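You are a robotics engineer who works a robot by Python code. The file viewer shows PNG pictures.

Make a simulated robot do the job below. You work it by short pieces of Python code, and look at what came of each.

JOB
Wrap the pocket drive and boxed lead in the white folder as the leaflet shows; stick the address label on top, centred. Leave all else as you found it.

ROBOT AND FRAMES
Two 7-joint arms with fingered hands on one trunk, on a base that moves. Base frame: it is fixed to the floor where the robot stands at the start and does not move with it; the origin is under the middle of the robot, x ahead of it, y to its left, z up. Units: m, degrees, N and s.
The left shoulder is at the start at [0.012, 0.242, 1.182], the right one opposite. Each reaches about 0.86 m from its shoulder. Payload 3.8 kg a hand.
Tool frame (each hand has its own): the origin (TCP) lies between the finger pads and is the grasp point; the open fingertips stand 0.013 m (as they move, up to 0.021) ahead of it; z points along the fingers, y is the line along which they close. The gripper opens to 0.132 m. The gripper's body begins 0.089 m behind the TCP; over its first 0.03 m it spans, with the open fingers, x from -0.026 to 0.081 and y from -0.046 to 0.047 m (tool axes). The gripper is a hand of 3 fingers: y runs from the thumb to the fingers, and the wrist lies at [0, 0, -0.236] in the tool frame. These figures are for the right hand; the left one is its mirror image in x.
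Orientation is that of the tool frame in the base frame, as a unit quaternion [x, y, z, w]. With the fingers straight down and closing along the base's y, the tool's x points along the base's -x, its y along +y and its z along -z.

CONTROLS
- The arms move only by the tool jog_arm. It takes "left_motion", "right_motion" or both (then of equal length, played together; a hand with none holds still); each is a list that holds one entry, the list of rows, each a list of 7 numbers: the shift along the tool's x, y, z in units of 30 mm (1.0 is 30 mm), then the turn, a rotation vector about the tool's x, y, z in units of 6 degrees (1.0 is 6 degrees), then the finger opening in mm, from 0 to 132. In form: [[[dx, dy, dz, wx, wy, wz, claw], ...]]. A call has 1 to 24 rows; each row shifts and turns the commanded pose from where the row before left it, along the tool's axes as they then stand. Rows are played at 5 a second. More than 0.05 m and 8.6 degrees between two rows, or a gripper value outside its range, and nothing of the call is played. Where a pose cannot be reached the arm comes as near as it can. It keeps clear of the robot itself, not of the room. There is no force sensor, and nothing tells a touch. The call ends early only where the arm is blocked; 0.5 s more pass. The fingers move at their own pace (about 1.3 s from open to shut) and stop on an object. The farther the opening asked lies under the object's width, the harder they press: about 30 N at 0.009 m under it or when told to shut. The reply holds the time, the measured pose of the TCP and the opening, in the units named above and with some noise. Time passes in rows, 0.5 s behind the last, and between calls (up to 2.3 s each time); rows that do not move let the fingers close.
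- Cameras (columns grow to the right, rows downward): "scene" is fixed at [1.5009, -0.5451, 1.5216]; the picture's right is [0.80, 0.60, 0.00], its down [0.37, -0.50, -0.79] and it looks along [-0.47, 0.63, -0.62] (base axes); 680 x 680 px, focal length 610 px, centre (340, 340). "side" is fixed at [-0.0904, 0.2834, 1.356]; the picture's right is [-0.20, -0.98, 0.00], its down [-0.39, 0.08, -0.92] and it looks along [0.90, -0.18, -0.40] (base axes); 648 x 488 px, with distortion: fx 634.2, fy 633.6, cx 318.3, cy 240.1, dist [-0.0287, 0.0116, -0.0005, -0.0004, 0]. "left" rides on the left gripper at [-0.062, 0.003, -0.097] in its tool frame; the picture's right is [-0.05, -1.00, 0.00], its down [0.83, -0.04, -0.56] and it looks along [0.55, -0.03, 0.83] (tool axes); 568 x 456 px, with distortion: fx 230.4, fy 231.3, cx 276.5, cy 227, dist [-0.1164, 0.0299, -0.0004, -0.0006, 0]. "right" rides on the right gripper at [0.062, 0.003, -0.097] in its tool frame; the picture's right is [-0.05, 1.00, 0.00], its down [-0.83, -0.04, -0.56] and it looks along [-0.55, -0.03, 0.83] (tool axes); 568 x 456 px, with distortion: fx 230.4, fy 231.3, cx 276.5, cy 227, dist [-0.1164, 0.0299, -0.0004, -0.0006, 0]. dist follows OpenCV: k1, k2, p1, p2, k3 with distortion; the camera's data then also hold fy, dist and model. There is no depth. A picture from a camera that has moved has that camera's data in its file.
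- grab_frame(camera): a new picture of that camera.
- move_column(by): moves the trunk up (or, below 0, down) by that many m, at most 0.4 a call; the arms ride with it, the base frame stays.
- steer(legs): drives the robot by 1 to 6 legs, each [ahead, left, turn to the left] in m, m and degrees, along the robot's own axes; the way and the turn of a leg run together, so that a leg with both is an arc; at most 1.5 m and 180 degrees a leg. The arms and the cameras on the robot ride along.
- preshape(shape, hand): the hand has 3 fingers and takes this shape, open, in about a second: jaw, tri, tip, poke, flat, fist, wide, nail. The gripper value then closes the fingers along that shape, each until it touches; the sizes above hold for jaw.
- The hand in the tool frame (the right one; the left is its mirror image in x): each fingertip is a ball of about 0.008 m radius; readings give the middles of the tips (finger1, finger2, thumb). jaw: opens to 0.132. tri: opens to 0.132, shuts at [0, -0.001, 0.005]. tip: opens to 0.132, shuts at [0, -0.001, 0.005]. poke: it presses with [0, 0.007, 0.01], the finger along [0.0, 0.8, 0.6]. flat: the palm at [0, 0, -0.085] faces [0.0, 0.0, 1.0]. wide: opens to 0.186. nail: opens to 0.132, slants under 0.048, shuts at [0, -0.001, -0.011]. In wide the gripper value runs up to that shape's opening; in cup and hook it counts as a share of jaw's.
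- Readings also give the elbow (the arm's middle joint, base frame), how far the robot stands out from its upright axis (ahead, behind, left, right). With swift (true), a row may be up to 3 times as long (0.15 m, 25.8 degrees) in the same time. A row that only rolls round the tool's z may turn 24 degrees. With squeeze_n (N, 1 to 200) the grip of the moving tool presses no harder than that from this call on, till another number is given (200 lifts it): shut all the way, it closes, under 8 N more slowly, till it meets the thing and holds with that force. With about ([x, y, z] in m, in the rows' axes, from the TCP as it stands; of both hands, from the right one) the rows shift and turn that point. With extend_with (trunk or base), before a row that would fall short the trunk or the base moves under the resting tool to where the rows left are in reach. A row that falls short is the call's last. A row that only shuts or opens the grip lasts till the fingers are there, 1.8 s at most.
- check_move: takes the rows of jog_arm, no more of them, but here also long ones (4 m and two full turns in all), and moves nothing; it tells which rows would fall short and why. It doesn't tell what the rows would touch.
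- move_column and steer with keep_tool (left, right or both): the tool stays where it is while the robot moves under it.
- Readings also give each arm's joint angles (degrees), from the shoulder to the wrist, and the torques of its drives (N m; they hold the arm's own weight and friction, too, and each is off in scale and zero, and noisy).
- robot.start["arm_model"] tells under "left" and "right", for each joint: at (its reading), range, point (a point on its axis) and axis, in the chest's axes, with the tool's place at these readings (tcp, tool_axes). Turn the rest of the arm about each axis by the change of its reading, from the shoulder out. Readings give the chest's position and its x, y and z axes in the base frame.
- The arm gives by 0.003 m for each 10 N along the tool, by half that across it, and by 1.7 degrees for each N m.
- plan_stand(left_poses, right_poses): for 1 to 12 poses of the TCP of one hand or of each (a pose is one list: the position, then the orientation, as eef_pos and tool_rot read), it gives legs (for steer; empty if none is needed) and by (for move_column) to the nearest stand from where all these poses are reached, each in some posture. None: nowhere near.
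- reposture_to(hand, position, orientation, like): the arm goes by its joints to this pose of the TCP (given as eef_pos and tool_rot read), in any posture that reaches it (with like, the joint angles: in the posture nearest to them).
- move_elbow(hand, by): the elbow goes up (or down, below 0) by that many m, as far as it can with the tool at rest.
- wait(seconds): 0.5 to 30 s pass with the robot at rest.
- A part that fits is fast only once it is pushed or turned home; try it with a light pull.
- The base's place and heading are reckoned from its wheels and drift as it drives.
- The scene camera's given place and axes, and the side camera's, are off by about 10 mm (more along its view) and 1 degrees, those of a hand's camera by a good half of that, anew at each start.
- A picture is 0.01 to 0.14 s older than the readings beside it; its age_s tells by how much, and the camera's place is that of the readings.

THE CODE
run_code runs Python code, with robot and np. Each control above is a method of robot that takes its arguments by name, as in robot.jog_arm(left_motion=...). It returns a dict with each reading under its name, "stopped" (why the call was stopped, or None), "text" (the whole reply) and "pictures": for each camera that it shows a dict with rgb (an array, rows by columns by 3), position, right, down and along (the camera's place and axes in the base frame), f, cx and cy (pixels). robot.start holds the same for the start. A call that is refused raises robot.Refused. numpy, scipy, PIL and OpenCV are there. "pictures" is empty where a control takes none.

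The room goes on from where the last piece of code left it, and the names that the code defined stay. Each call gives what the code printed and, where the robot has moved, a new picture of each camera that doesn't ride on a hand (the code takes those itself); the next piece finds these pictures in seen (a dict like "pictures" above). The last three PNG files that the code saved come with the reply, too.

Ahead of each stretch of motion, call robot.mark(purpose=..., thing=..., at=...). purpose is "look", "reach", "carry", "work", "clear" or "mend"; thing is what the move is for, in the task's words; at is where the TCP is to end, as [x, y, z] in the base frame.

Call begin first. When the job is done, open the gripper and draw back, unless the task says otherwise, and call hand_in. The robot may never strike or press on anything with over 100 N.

Request:
begin()

```text
The code runs in /workdir/runs/start0.
time_s: 0.0
left_eef_pos: [0.3378, 0.4017, 0.9533]
left_tool_rot: [0.0, 1.0, 0.0, -0.001]
left_finger_gap: 0.1317
left_shape: jaw
left_fingertips: [[-0.012, 0.0744, 0.0056], [0.0118, 0.0743, 0.0056], [0.0006, -0.0746, 0.0037]]
left_joint angles: [29.3, 93.0, -22.2, 119.7, -87.3, 87.1, -53.0]
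left_joint torques: [7.05, 10.27, 6.97, -0.38, 0.07, -0.23, -0.1]
left_elbow: [0.0812, 0.5583, 1.2034]
right_eef_pos: [0.4395, 0.0031, 0.995]
right_tool_rot: [0.001, 1.0, 0.0, 0.0]
right_finger_gap: 0.132
right_shape: jaw
right_fingertips: [[0.0117, 0.0735, 0.0058], [-0.0113, 0.0743, 0.0052], [-0.0001, -0.0752, 0.0042]]
right_joint angles: [99.2, 33.5, -75.7, 90.1, 96.5, -88.4, -13.0]
right_joint torques: [16.97, 4.99, 4.6, -0.03, 0.23, -0.03, 0.01]
right_elbow: [0.3442, -0.2784, 1.2406]
trunk travel left (down, up): [-0.482, 0.0]
robot x, y, heading: [-0.0001, -0.0024, 0.0]
stands out: [0.483, 0.28, 0.627, 0.338]
chest position: [-0.0177, 0.001, 1.184]
chest axes: [[0.9927, 0.0, -0.1209], [0.0, 1.0, 0.0], [0.1209, 0.0, 0.9927]]
at 0 s; pictures: scene, side
```

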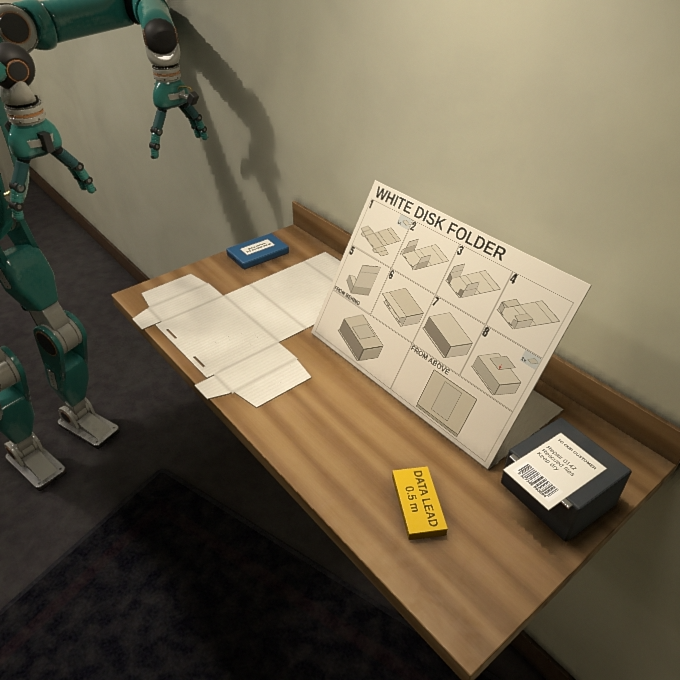

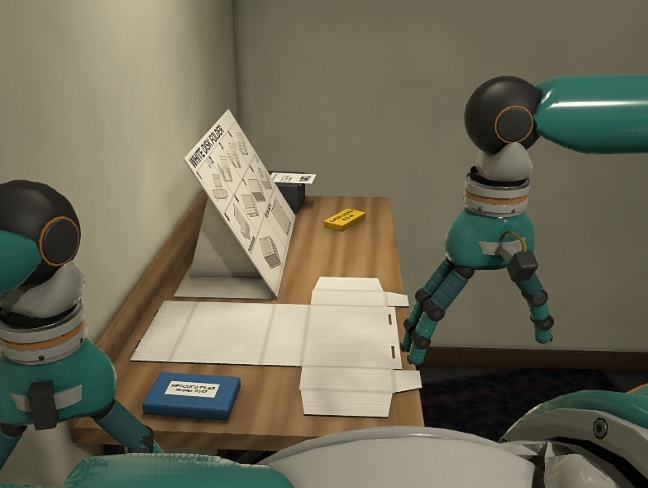

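```python
from PIL import Image
import numpy as np, cv2
print(robot.start.keys())
for k,v in robot.start.items():
    if k not in('pictures','text'): print(k, v)
for n,p in robot.start['pictures'].items():
    print(n,{k:v for k,v in p.items() if k!='rgb'})
sc=robot.start['pictures']['scene']['rgb']
Image.fromarray(sc[170:480,300:600]).resize((1500,1550),Image.LANCZOS).save('leaf.png')
Image.fromarray(sc[220:420,100:360]).resize((1560,1200),Image.LANCZOS).save('fold.png')
sd=robot.start['pictures']['side']['rgb']
Image.fromarray(sd[250:450,110:450]).resize((1700,1000),Image.LANCZOS).save('side.png')
```

```text
dict_keys(['stopped', 'text', 'time_s', 'left_eef_pos', 'left_tool_rot', 'left_finger_gap', 'left_shape', 'left_fingertips', 'left_joint angles', 'left_joint torques', 'left_elbow', 'right_eef_pos', 'right_tool_rot', 'right_finger_gap', 'right_shape', 'right_fingertips', 'right_joint angles', 'right_joint torques', 'right_elbow', 'trunk travel left (down, up)', 'robot x, y, heading', 'stands out', 'chest position', 'chest axes', 'pictures', 'arm_model'])
stopped None
time_s 0.0
left_eef_pos [0.3378, 0.4017, 0.9533]
left_tool_rot [0.0, 1.0, 0.0, -0.001]
left_finger_gap 0.1317
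left_shape jaw
left_fingertips [[-0.012, 0.0744, 0.0056], [0.0118, 0.0743, 0.0056], [0.0006, -0.0746, 0.0037]]
left_joint angles [29.3, 93.0, -22.2, 119.7, -87.3, 87.1, -53.0]
left_joint torques [7.05, 10.27, 6.97, -0.38, 0.07, -0.23, -0.1]
left_elbow [0.0812, 0.5583, 1.2034]
right_eef_pos [0.4395, 0.0031, 0.995]
right_tool_rot [0.001, 1.0, 0.0, 0.0]
right_finger_gap 0.132
right_shape jaw
right_fingertips [[0.0117, 0.0735, 0.0058], [-0.0113, 0.0743, 0.0052], [-0.0001, -0.0752, 0.0042]]
right_joint angles [99.2, 33.5, -75.7, 90.1, 96.5, -88.4, -13.0]
right_joint torques [16.97, 4.99, 4.6, -0.03, 0.23, -0.03, 0.01]
right_elbow [0.3442, -0.2784, 1.2406]
trunk travel left (down, up) [-0.482, 0.0]
robot x, y, heading [-0.0001, -0.0024, 0.0]
stands out [0.483, 0.28, 0.627, 0.338]
chest position [-0.0177, 0.001, 1.184]
chest axes [[0.9927, 0.0, -0.1209], [0.0, 1.0, 0.0], [0.1209, 0.0, 0.9927]]
arm_model {'left': {'at': [29.25, 92.98, -22.21, 119.7, -87.26, 87.07, -52.98], 'range': [[-66.0, 170.0], [-23.0, 147.0], [-147.0, 147.0], [2.0, 144.0], [-164.0, 164.0], [-115.0, 115.0], [-172.0, 172.0]], 'point': [[0.02, 0.1739, 0.0], [0.03, 0.2421, 0.0025], [0.0416, 0.3378, 0.0104], [0.0978, 0.5573, 0.0318], [0.1913, 0.5236, 0.0397], [0.3528, 0.402, 0.049], [0.3594, 0.402, -0.0056]], 'axis': [[0.0, -0.9553, -0.2955], [0.8725, -0.1444, 0.4668], [-0.1199, -0.9894, -0.0819], [0.1087, 0.069, -0.9917], [-0.7978, 0.6012, -0.0456], [0.5976, 0.7985, 0.0728], [-0.1209, 0.0, 0.9927]], 'slides': [False, False, False, False, False, False, False], 'tcp': [0.3813, 0.402, -0.1856], 'tool_axes': [[-0.9927, 0.0, -0.1209], [0.0, 1.0, 0.0], [0.1209, 0.0, -0.9927]]}, 'right': {'at': [99.17, 33.54, -75.66, 90.08, 96.48, -88.4, -13.03], 'range': [[-66.0, 170.0], [-23.0, 147.0], [-147.0, 147.0], [2.0, 144.0],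 [-164.0, 164.0], [-115.0, 115.0], [-172.0, 172.0]], 'point': [[0.02, -0.1739, 0.0], [0.0401, -0.2359, 0.0226], [0.1318, -0.2576, 0.0448], [0.3523, -0.2793, 0.0965], [0.4021, -0.1932, 0.1033], [0.4484, 0.0038, 0.1033], [0.4551, 0.0039, 0.0487]], 'axis': [[0.0, -0.9553, 0.2955], [0.1593, -0.2917, -0.9431], [0.9473, -0.2238, 0.2292], [-0.2232, 0.0523, 0.9734], [0.2286, 0.9735, 0.0001], [0.9667, -0.227, 0.1179], [0.1211, 0.0003, -0.9926]], 'slides': [False, False, False, False, False, False, False], 'tcp': [0.477, 0.0039, -0.1313], 'tool_axes': [[-0.9926, 0.0015, -0.1211], [0.0015, 1.0, 0.0005], [0.1211, 0.0003, -0.9926]]}}
scene {'position': array([ 1.5009, -0.5451,  1.5216]), 'right': array([0.8026, 0.5965, 0.    ]), 'down': array([ 0.3695, -0.4972, -0.785 ]), 'along': array([-0.4683,  0.6301, -0.6195]), 'f': 610.1, 'cx': 340.0, 'cy': 340.0, 'age_s': 0.046}
right {'position': array([0.3777, 0.007 , 1.0918]), 'right': array([ 5.220e-02,  9.987e-01, -1.000e-04]), 'down': array([ 0.831 , -0.0434,  0.5545]), 'along': array([ 0.5537, -0.029 , -0.8321]), 'f': 230.4, 'cx': 276.5, 'cy': 227.0, 'fy': 231.3, 'dist': array([-0.1164,  0.0299, -0.0004, -0.0006,  0.    ]), 'model': 'radial', 'age_s': 0.036}
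left {'position': array([0.4005, 0.4042, 1.0511]), 'right': array([ 0.0503, -0.9987, -0.0013]), 'down': array([-0.8296, -0.0425,  0.5568]), 'along': array([-0.5561, -0.027 , -0.8307]), 'f': 230.4, 'cx': 276.5, 'cy': 227.0, 'fy': 231.3, 'dist': array([-0.1164,  0.0299, -0.0004, -0.0006,  0.    ]), 'model': 'radial', 'age_s': 0.04}
side {'position': array([-0.0904,  0.2834,  1.356 ]), 'right': array([-0.1966, -0.9805,  0.    ]), 'down': array([-0.3925,  0.0787, -0.9164]), 'along': array([ 0.8985, -0.1802, -0.4003]), 'f': 634.2, 'cx': 318.3, 'cy': 240.1, 'fy': 633.6, 'dist': array([-0.0287,  0.0116, -0.0005, -0.0004,  0.    ]), 'model': 'radial', 'age_s': 0.019}
at 0 s; pictures: leaf.png, fold.png, side.png
```

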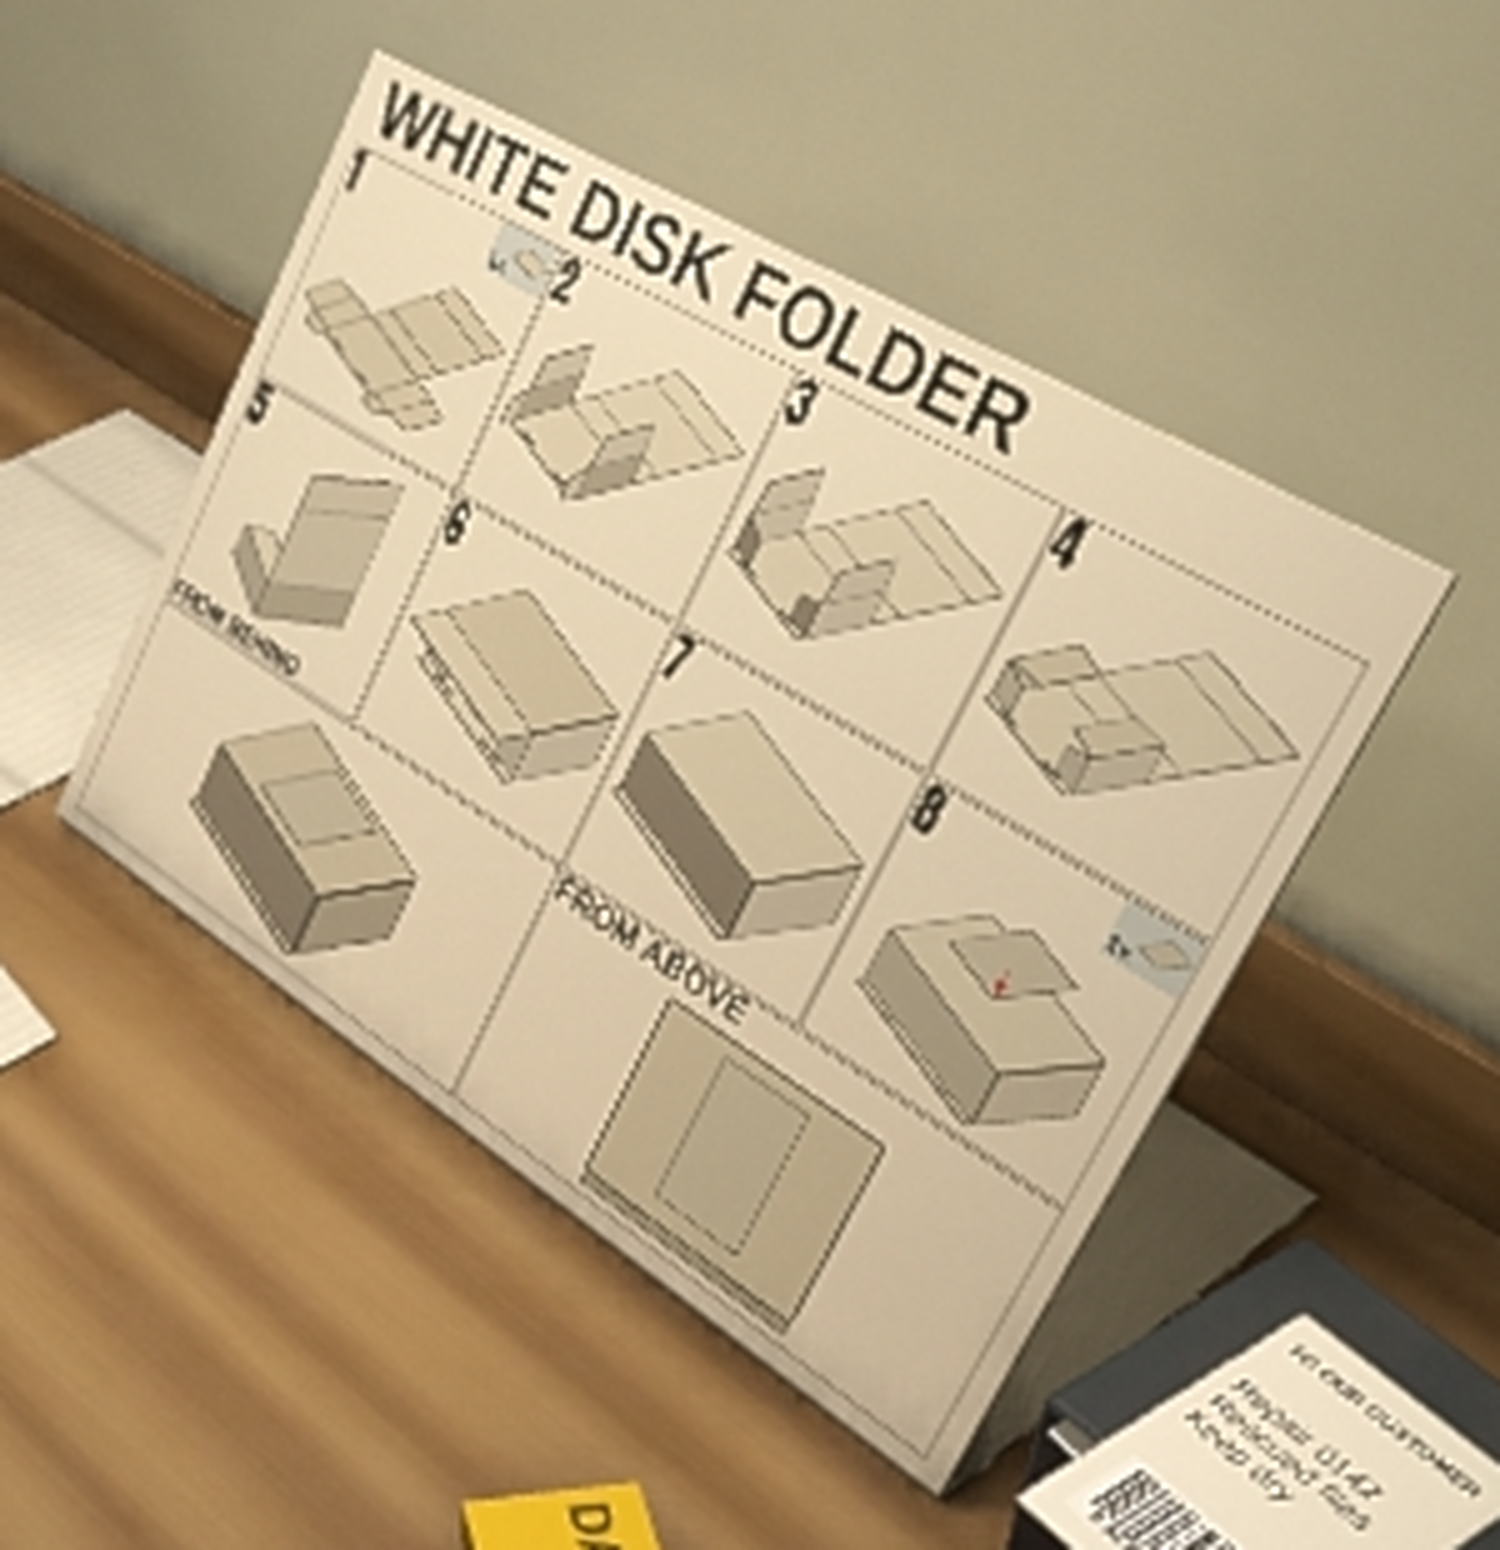

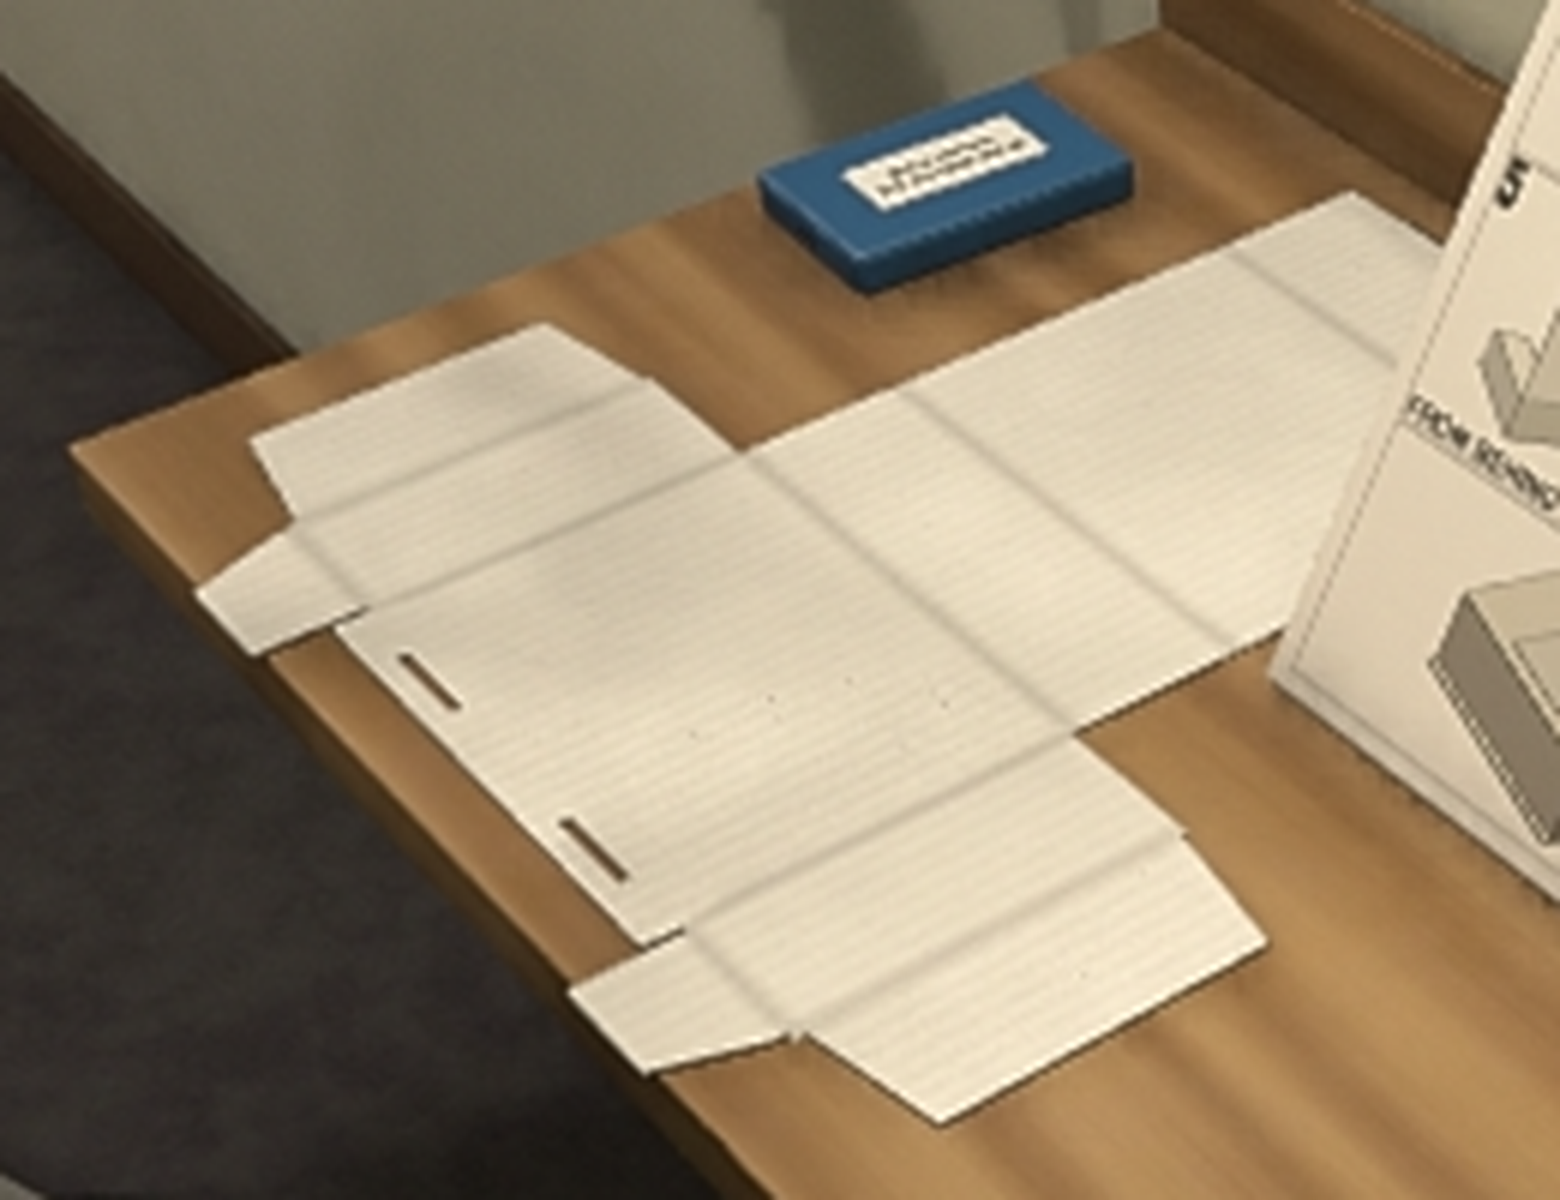

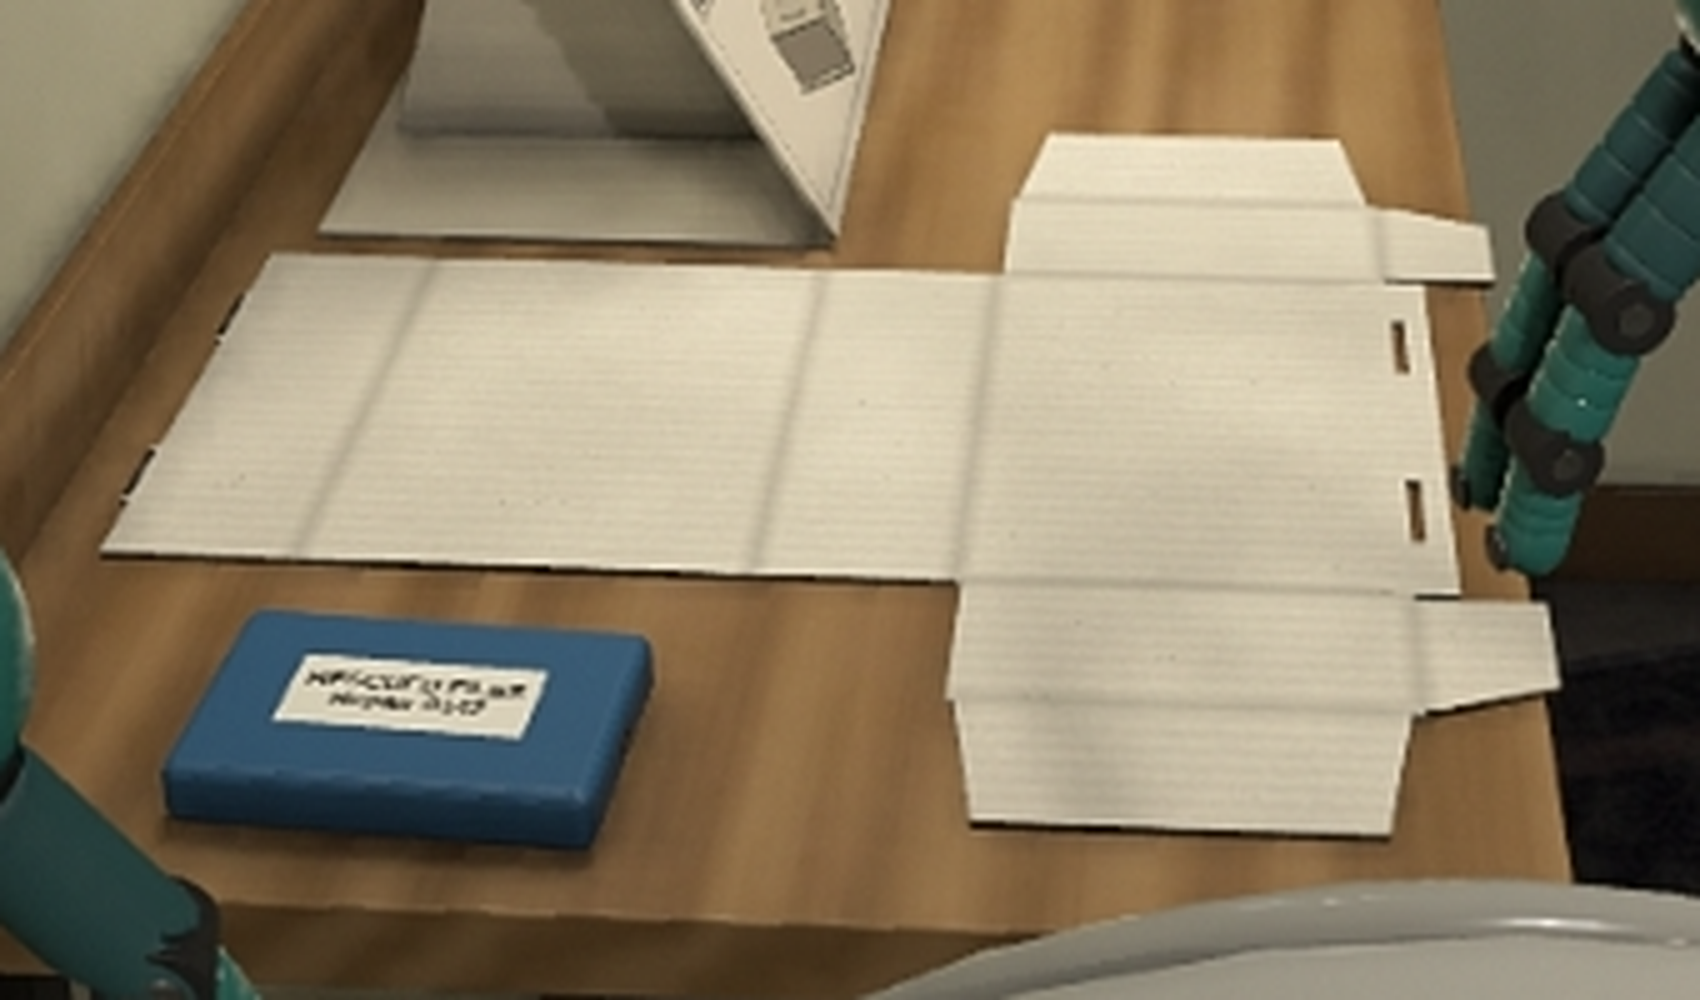

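```python
def grab(c):
    r=robot.grab_frame(camera=c); return r['pictures'][c]
def avg(c,n=8):
    ps=[grab(c) for i in range(n)]
    p=dict(ps[-1]); p['rgb']=np.mean([q['rgb'].astype(float) for q in ps],0)
    return p
def save(a,name,box=None,s=1):
    a=np.clip(a,0,255).astype(np.uint8)
    if box: a=a[box[1]:box[3],box[0]:box[2]]
    im=Image.fromarray(a)
    if s!=1: im=im.resize((int(a.shape[1]*s),int(a.shape[0]*s)),Image.BICUBIC)
    im.save(name)
S0=avg('scene',10); D0=avg('side',10)
src=np.float32([[375.3,179.7],[591,285],[488.5,469],[311.6,333.7]])
dst=np.float32([[0,0],[1800,0],[1800,1400],[0,1400]])
H=cv2.getPerspectiveTransform(src,dst)
w=cv2.warpPerspective(S0['rgb'].astype(np.float32),H,(1800,1400),flags=cv2.INTER_CUBIC)
save(w,'leaf.png')
L0=avg('left',4);R0=avg('right',4)
save(np.hstack([L0['rgb'],R0['rgb']]),'hands.png',s=1.6)
save(S0['rgb'],'lab.png',(380,400,660,560),5)
```

```text
at 0 s; pictures: leaf.png, hands.png, lab.png
```

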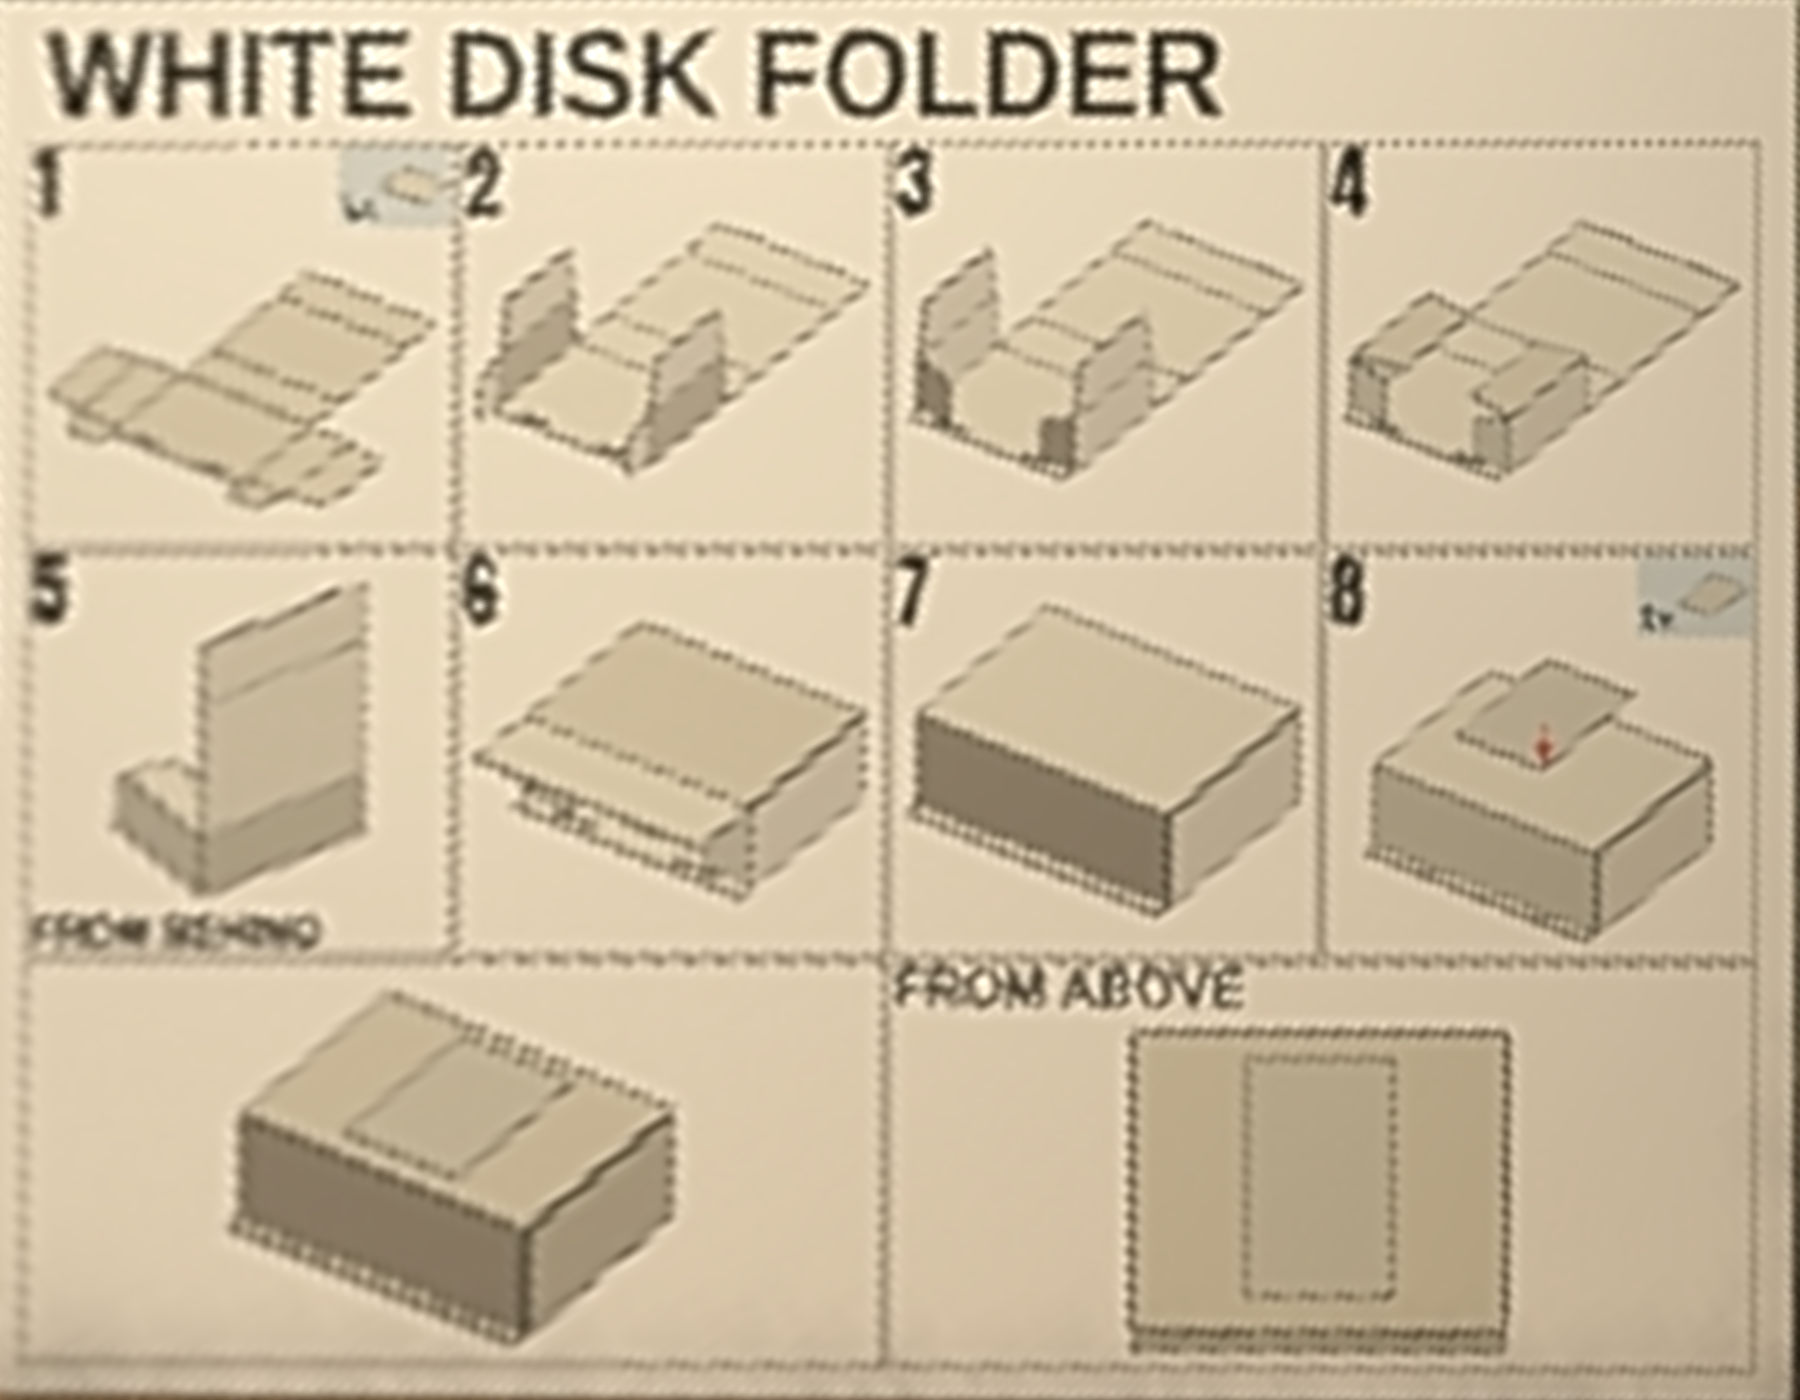

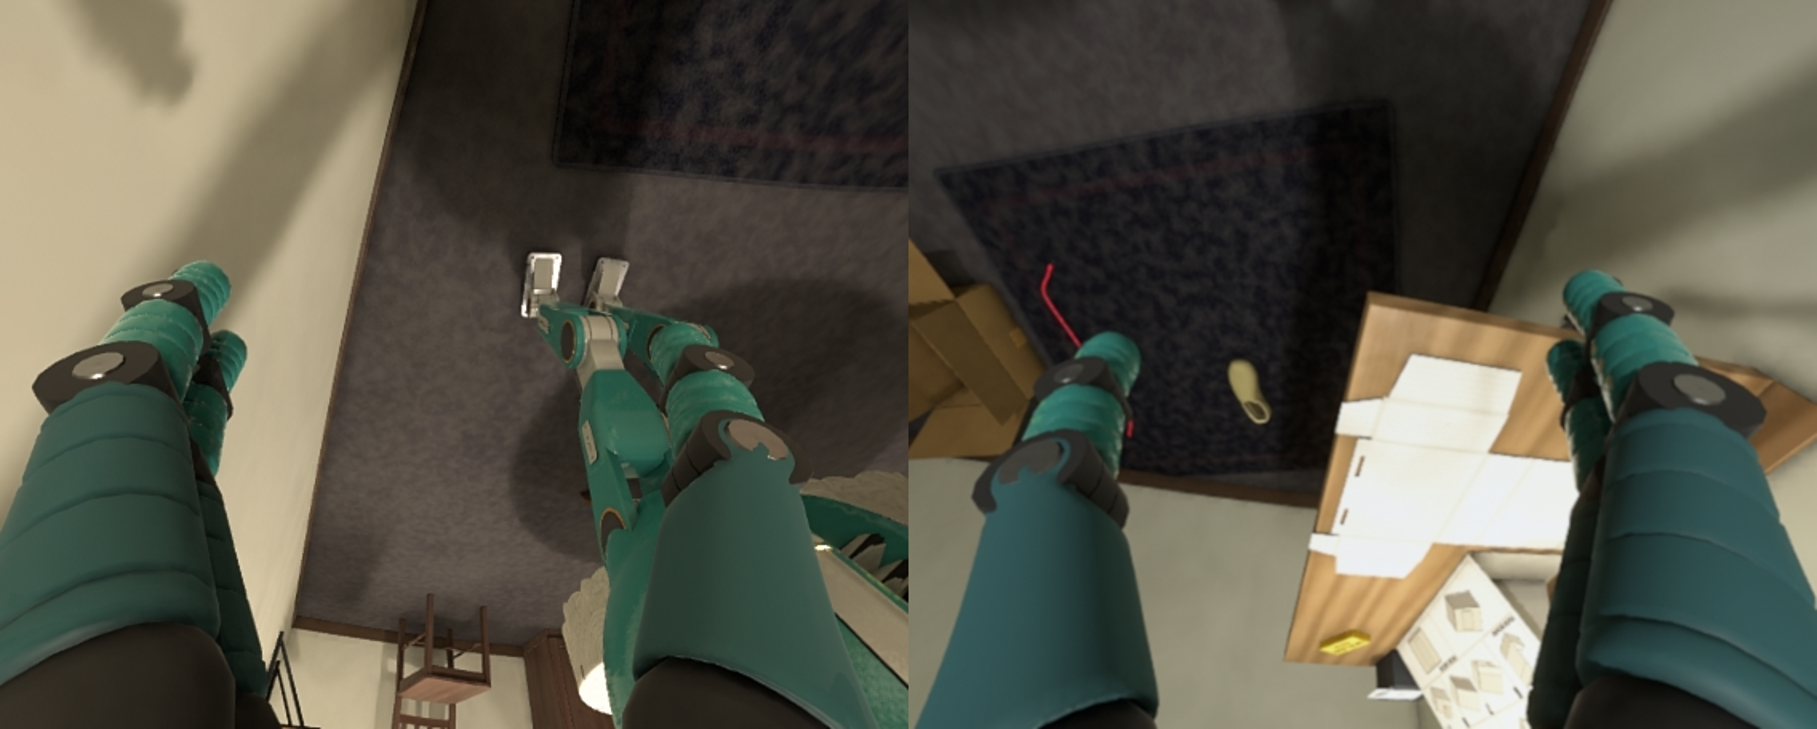

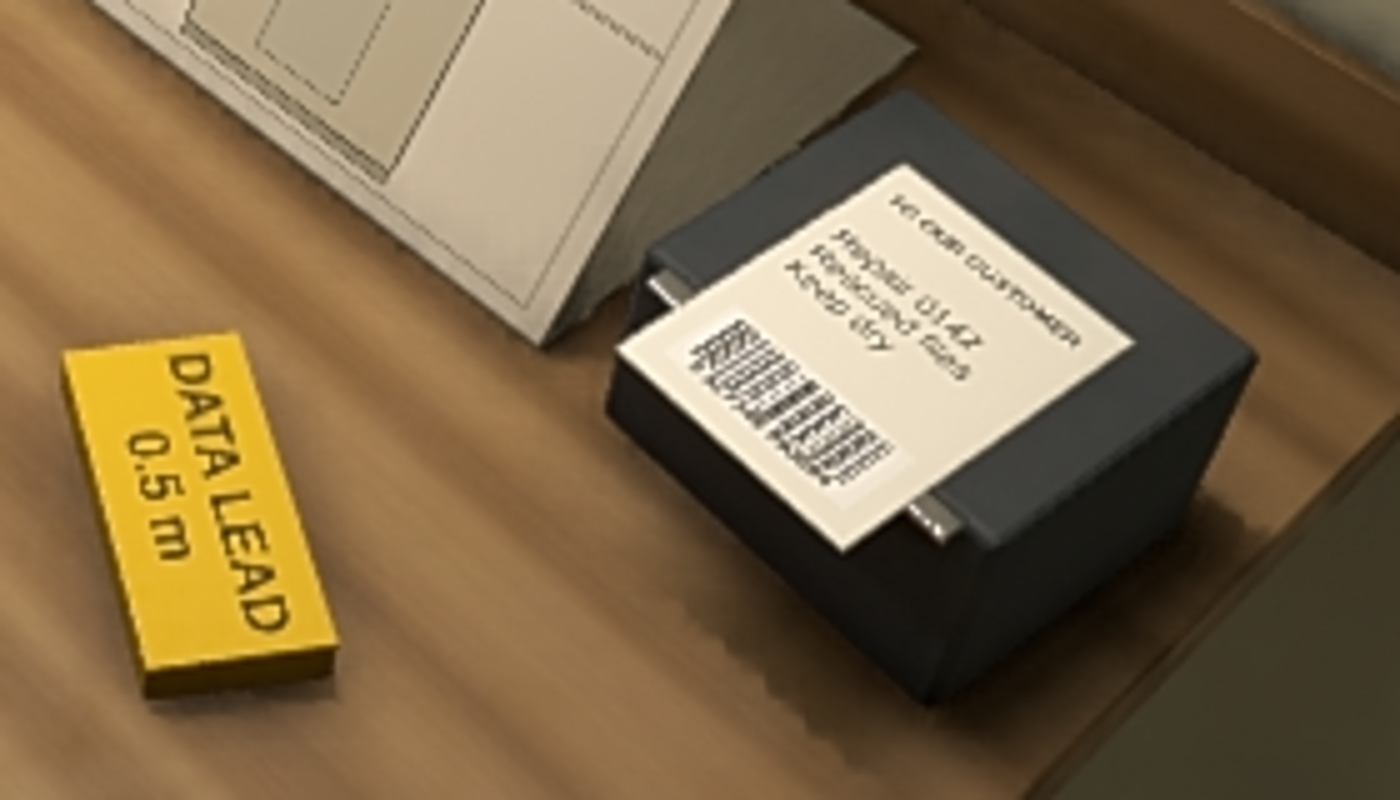

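```python
from scipy.spatial.transform import Rotation as Rot
from scipy.optimize import least_squares
def K(p): return np.array([[p['f'],0,p['cx']],[0,p.get('fy',p['f']),p['cy']],[0,0,1.]])
def Dst(p): return np.array(p.get('dist',np.zeros(5)),float)
def Rc(p):
    M=np.array([p['right'],p['down'],p['along']],float).T
    u,s,vt=np.linalg.svd(M); return u@vt
def ray(p,uv):
    n=cv2.undistortPointsIter(np.array([[uv]],float),K(p),Dst(p),None,None,(3,50,1e-9))[0,0]
    d=Rc(p)@np.array([n[0],n[1],1]); return np.array(p['position'],float),d/np.linalg.norm(d)
def proj(p,X):
    X=np.atleast_2d(np.array(X,float))
    Y=(X-np.array(p['position']))@Rc(p)
    uv,_=cv2.projectPoints(Y,np.zeros(3),np.zeros(3),K(p),Dst(p)); return uv[:,0]
def onz(p,uv,z):
    o,d=ray(p,uv); return o+d*(z-o[2])/d[2]
def tri(*obs):
    A=np.zeros((3,3));b=np.zeros(3);rs=[]
    for p,uv in obs:
        o,d=ray(p,uv);M=np.eye(3)-np.outer(d,d);A+=M;b+=M@o;rs.append((M,o))
    X=np.linalg.solve(A,b); return X,[float(np.linalg.norm(M@(X-o))) for M,o in rs]
np.set_printoptions(precision=4,suppress=True,linewidth=160)
def fs(x,y): return (100+(x+.5)/6-.5,220+(y+.5)/6-.5)
def fd(x,y): return (110+(x+.5)/5-.5,250+(y+.5)/5-.5)
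F={
'Ntop_f':(fs(250,439),fd(1391,835)),
'Ntop_b':(fs(545,322),fd(971,821)),
'Nwall_b':(fs(653,379),fd(947,697)),
'Nbase_b':(fs(745,453),fd(960,581)),
'Near_t':(fs(195,595),fd(1560,688)),
'Near_b':(fs(255,656),fd(1548,603)),
'Nbase_f':(fs(335,625),fd(1460,595)),
'Fbase_f':(fs(643,945),fd(1423,286)),
'Fear_b':(fs(569,991),fd(1495,281)),
'Fear_t':(fs(647,1073),fd(1485,227)),
'Ftop_f':(fs(941,1122),fd(1339,141)),
'Ftop_b':(fs(1268,940),fd(1050,133)),
'Fwall_b':(fs(1187,832),fd(1013,201)),
'Fbase_b':(fs(1076,735),fd(1005,272)),
'Nend':(fs(1351,190),fd(101,550)),
}
for k,(a,b) in F.items():
    X,e=tri((S0,a),(D0,b)); print(k,X,np.round(e,4))
save(R0['rgb'],'r.png',(220,160,568,456),5)
save(D0['rgb'],'d.png',(150,100,420,300),6)
```

```text
Ntop_f [0.5409 0.0601 0.8137] [0.0042 0.0042]
Ntop_b [0.5672 0.1692 0.8155] [0.0017 0.0017]
Nwall_b [0.6239 0.1668 0.8136] [0.0008 0.0008]
Nbase_b [0.6814 0.1538 0.8117] [0. 0.]
Near_t [ 0.596  -0.007   0.8103] [0.0048 0.0048]
Near_b [ 0.6369 -0.0171  0.8095] [0.0039 0.0039]
Nbase_f [0.6451 0.008  0.8104] [0.0032 0.0032]
Fbase_f [ 0.8337 -0.0389  0.8045] [0.0015 0.0015]
Fear_b [ 0.8315 -0.0652  0.8046] [0.0021 0.0021]
Fear_t [ 0.8731 -0.0751  0.803 ] [0.0016 0.0016]
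Ftop_f [ 0.9523 -0.0413  0.8025] [0.0001 0.0001]
Ftop_b [0.9792 0.0682 0.8046] [0.0021 0.0021]
Fwall_b [0.9281 0.0924 0.8042] [0.002 0.002]
Fbase_b [0.8719 0.106  0.8067] [0.0019 0.0019]
Nend [0.746  0.407  0.8164] [0.0048 0.0048]
at 0 s; pictures: r.png, d.png
```

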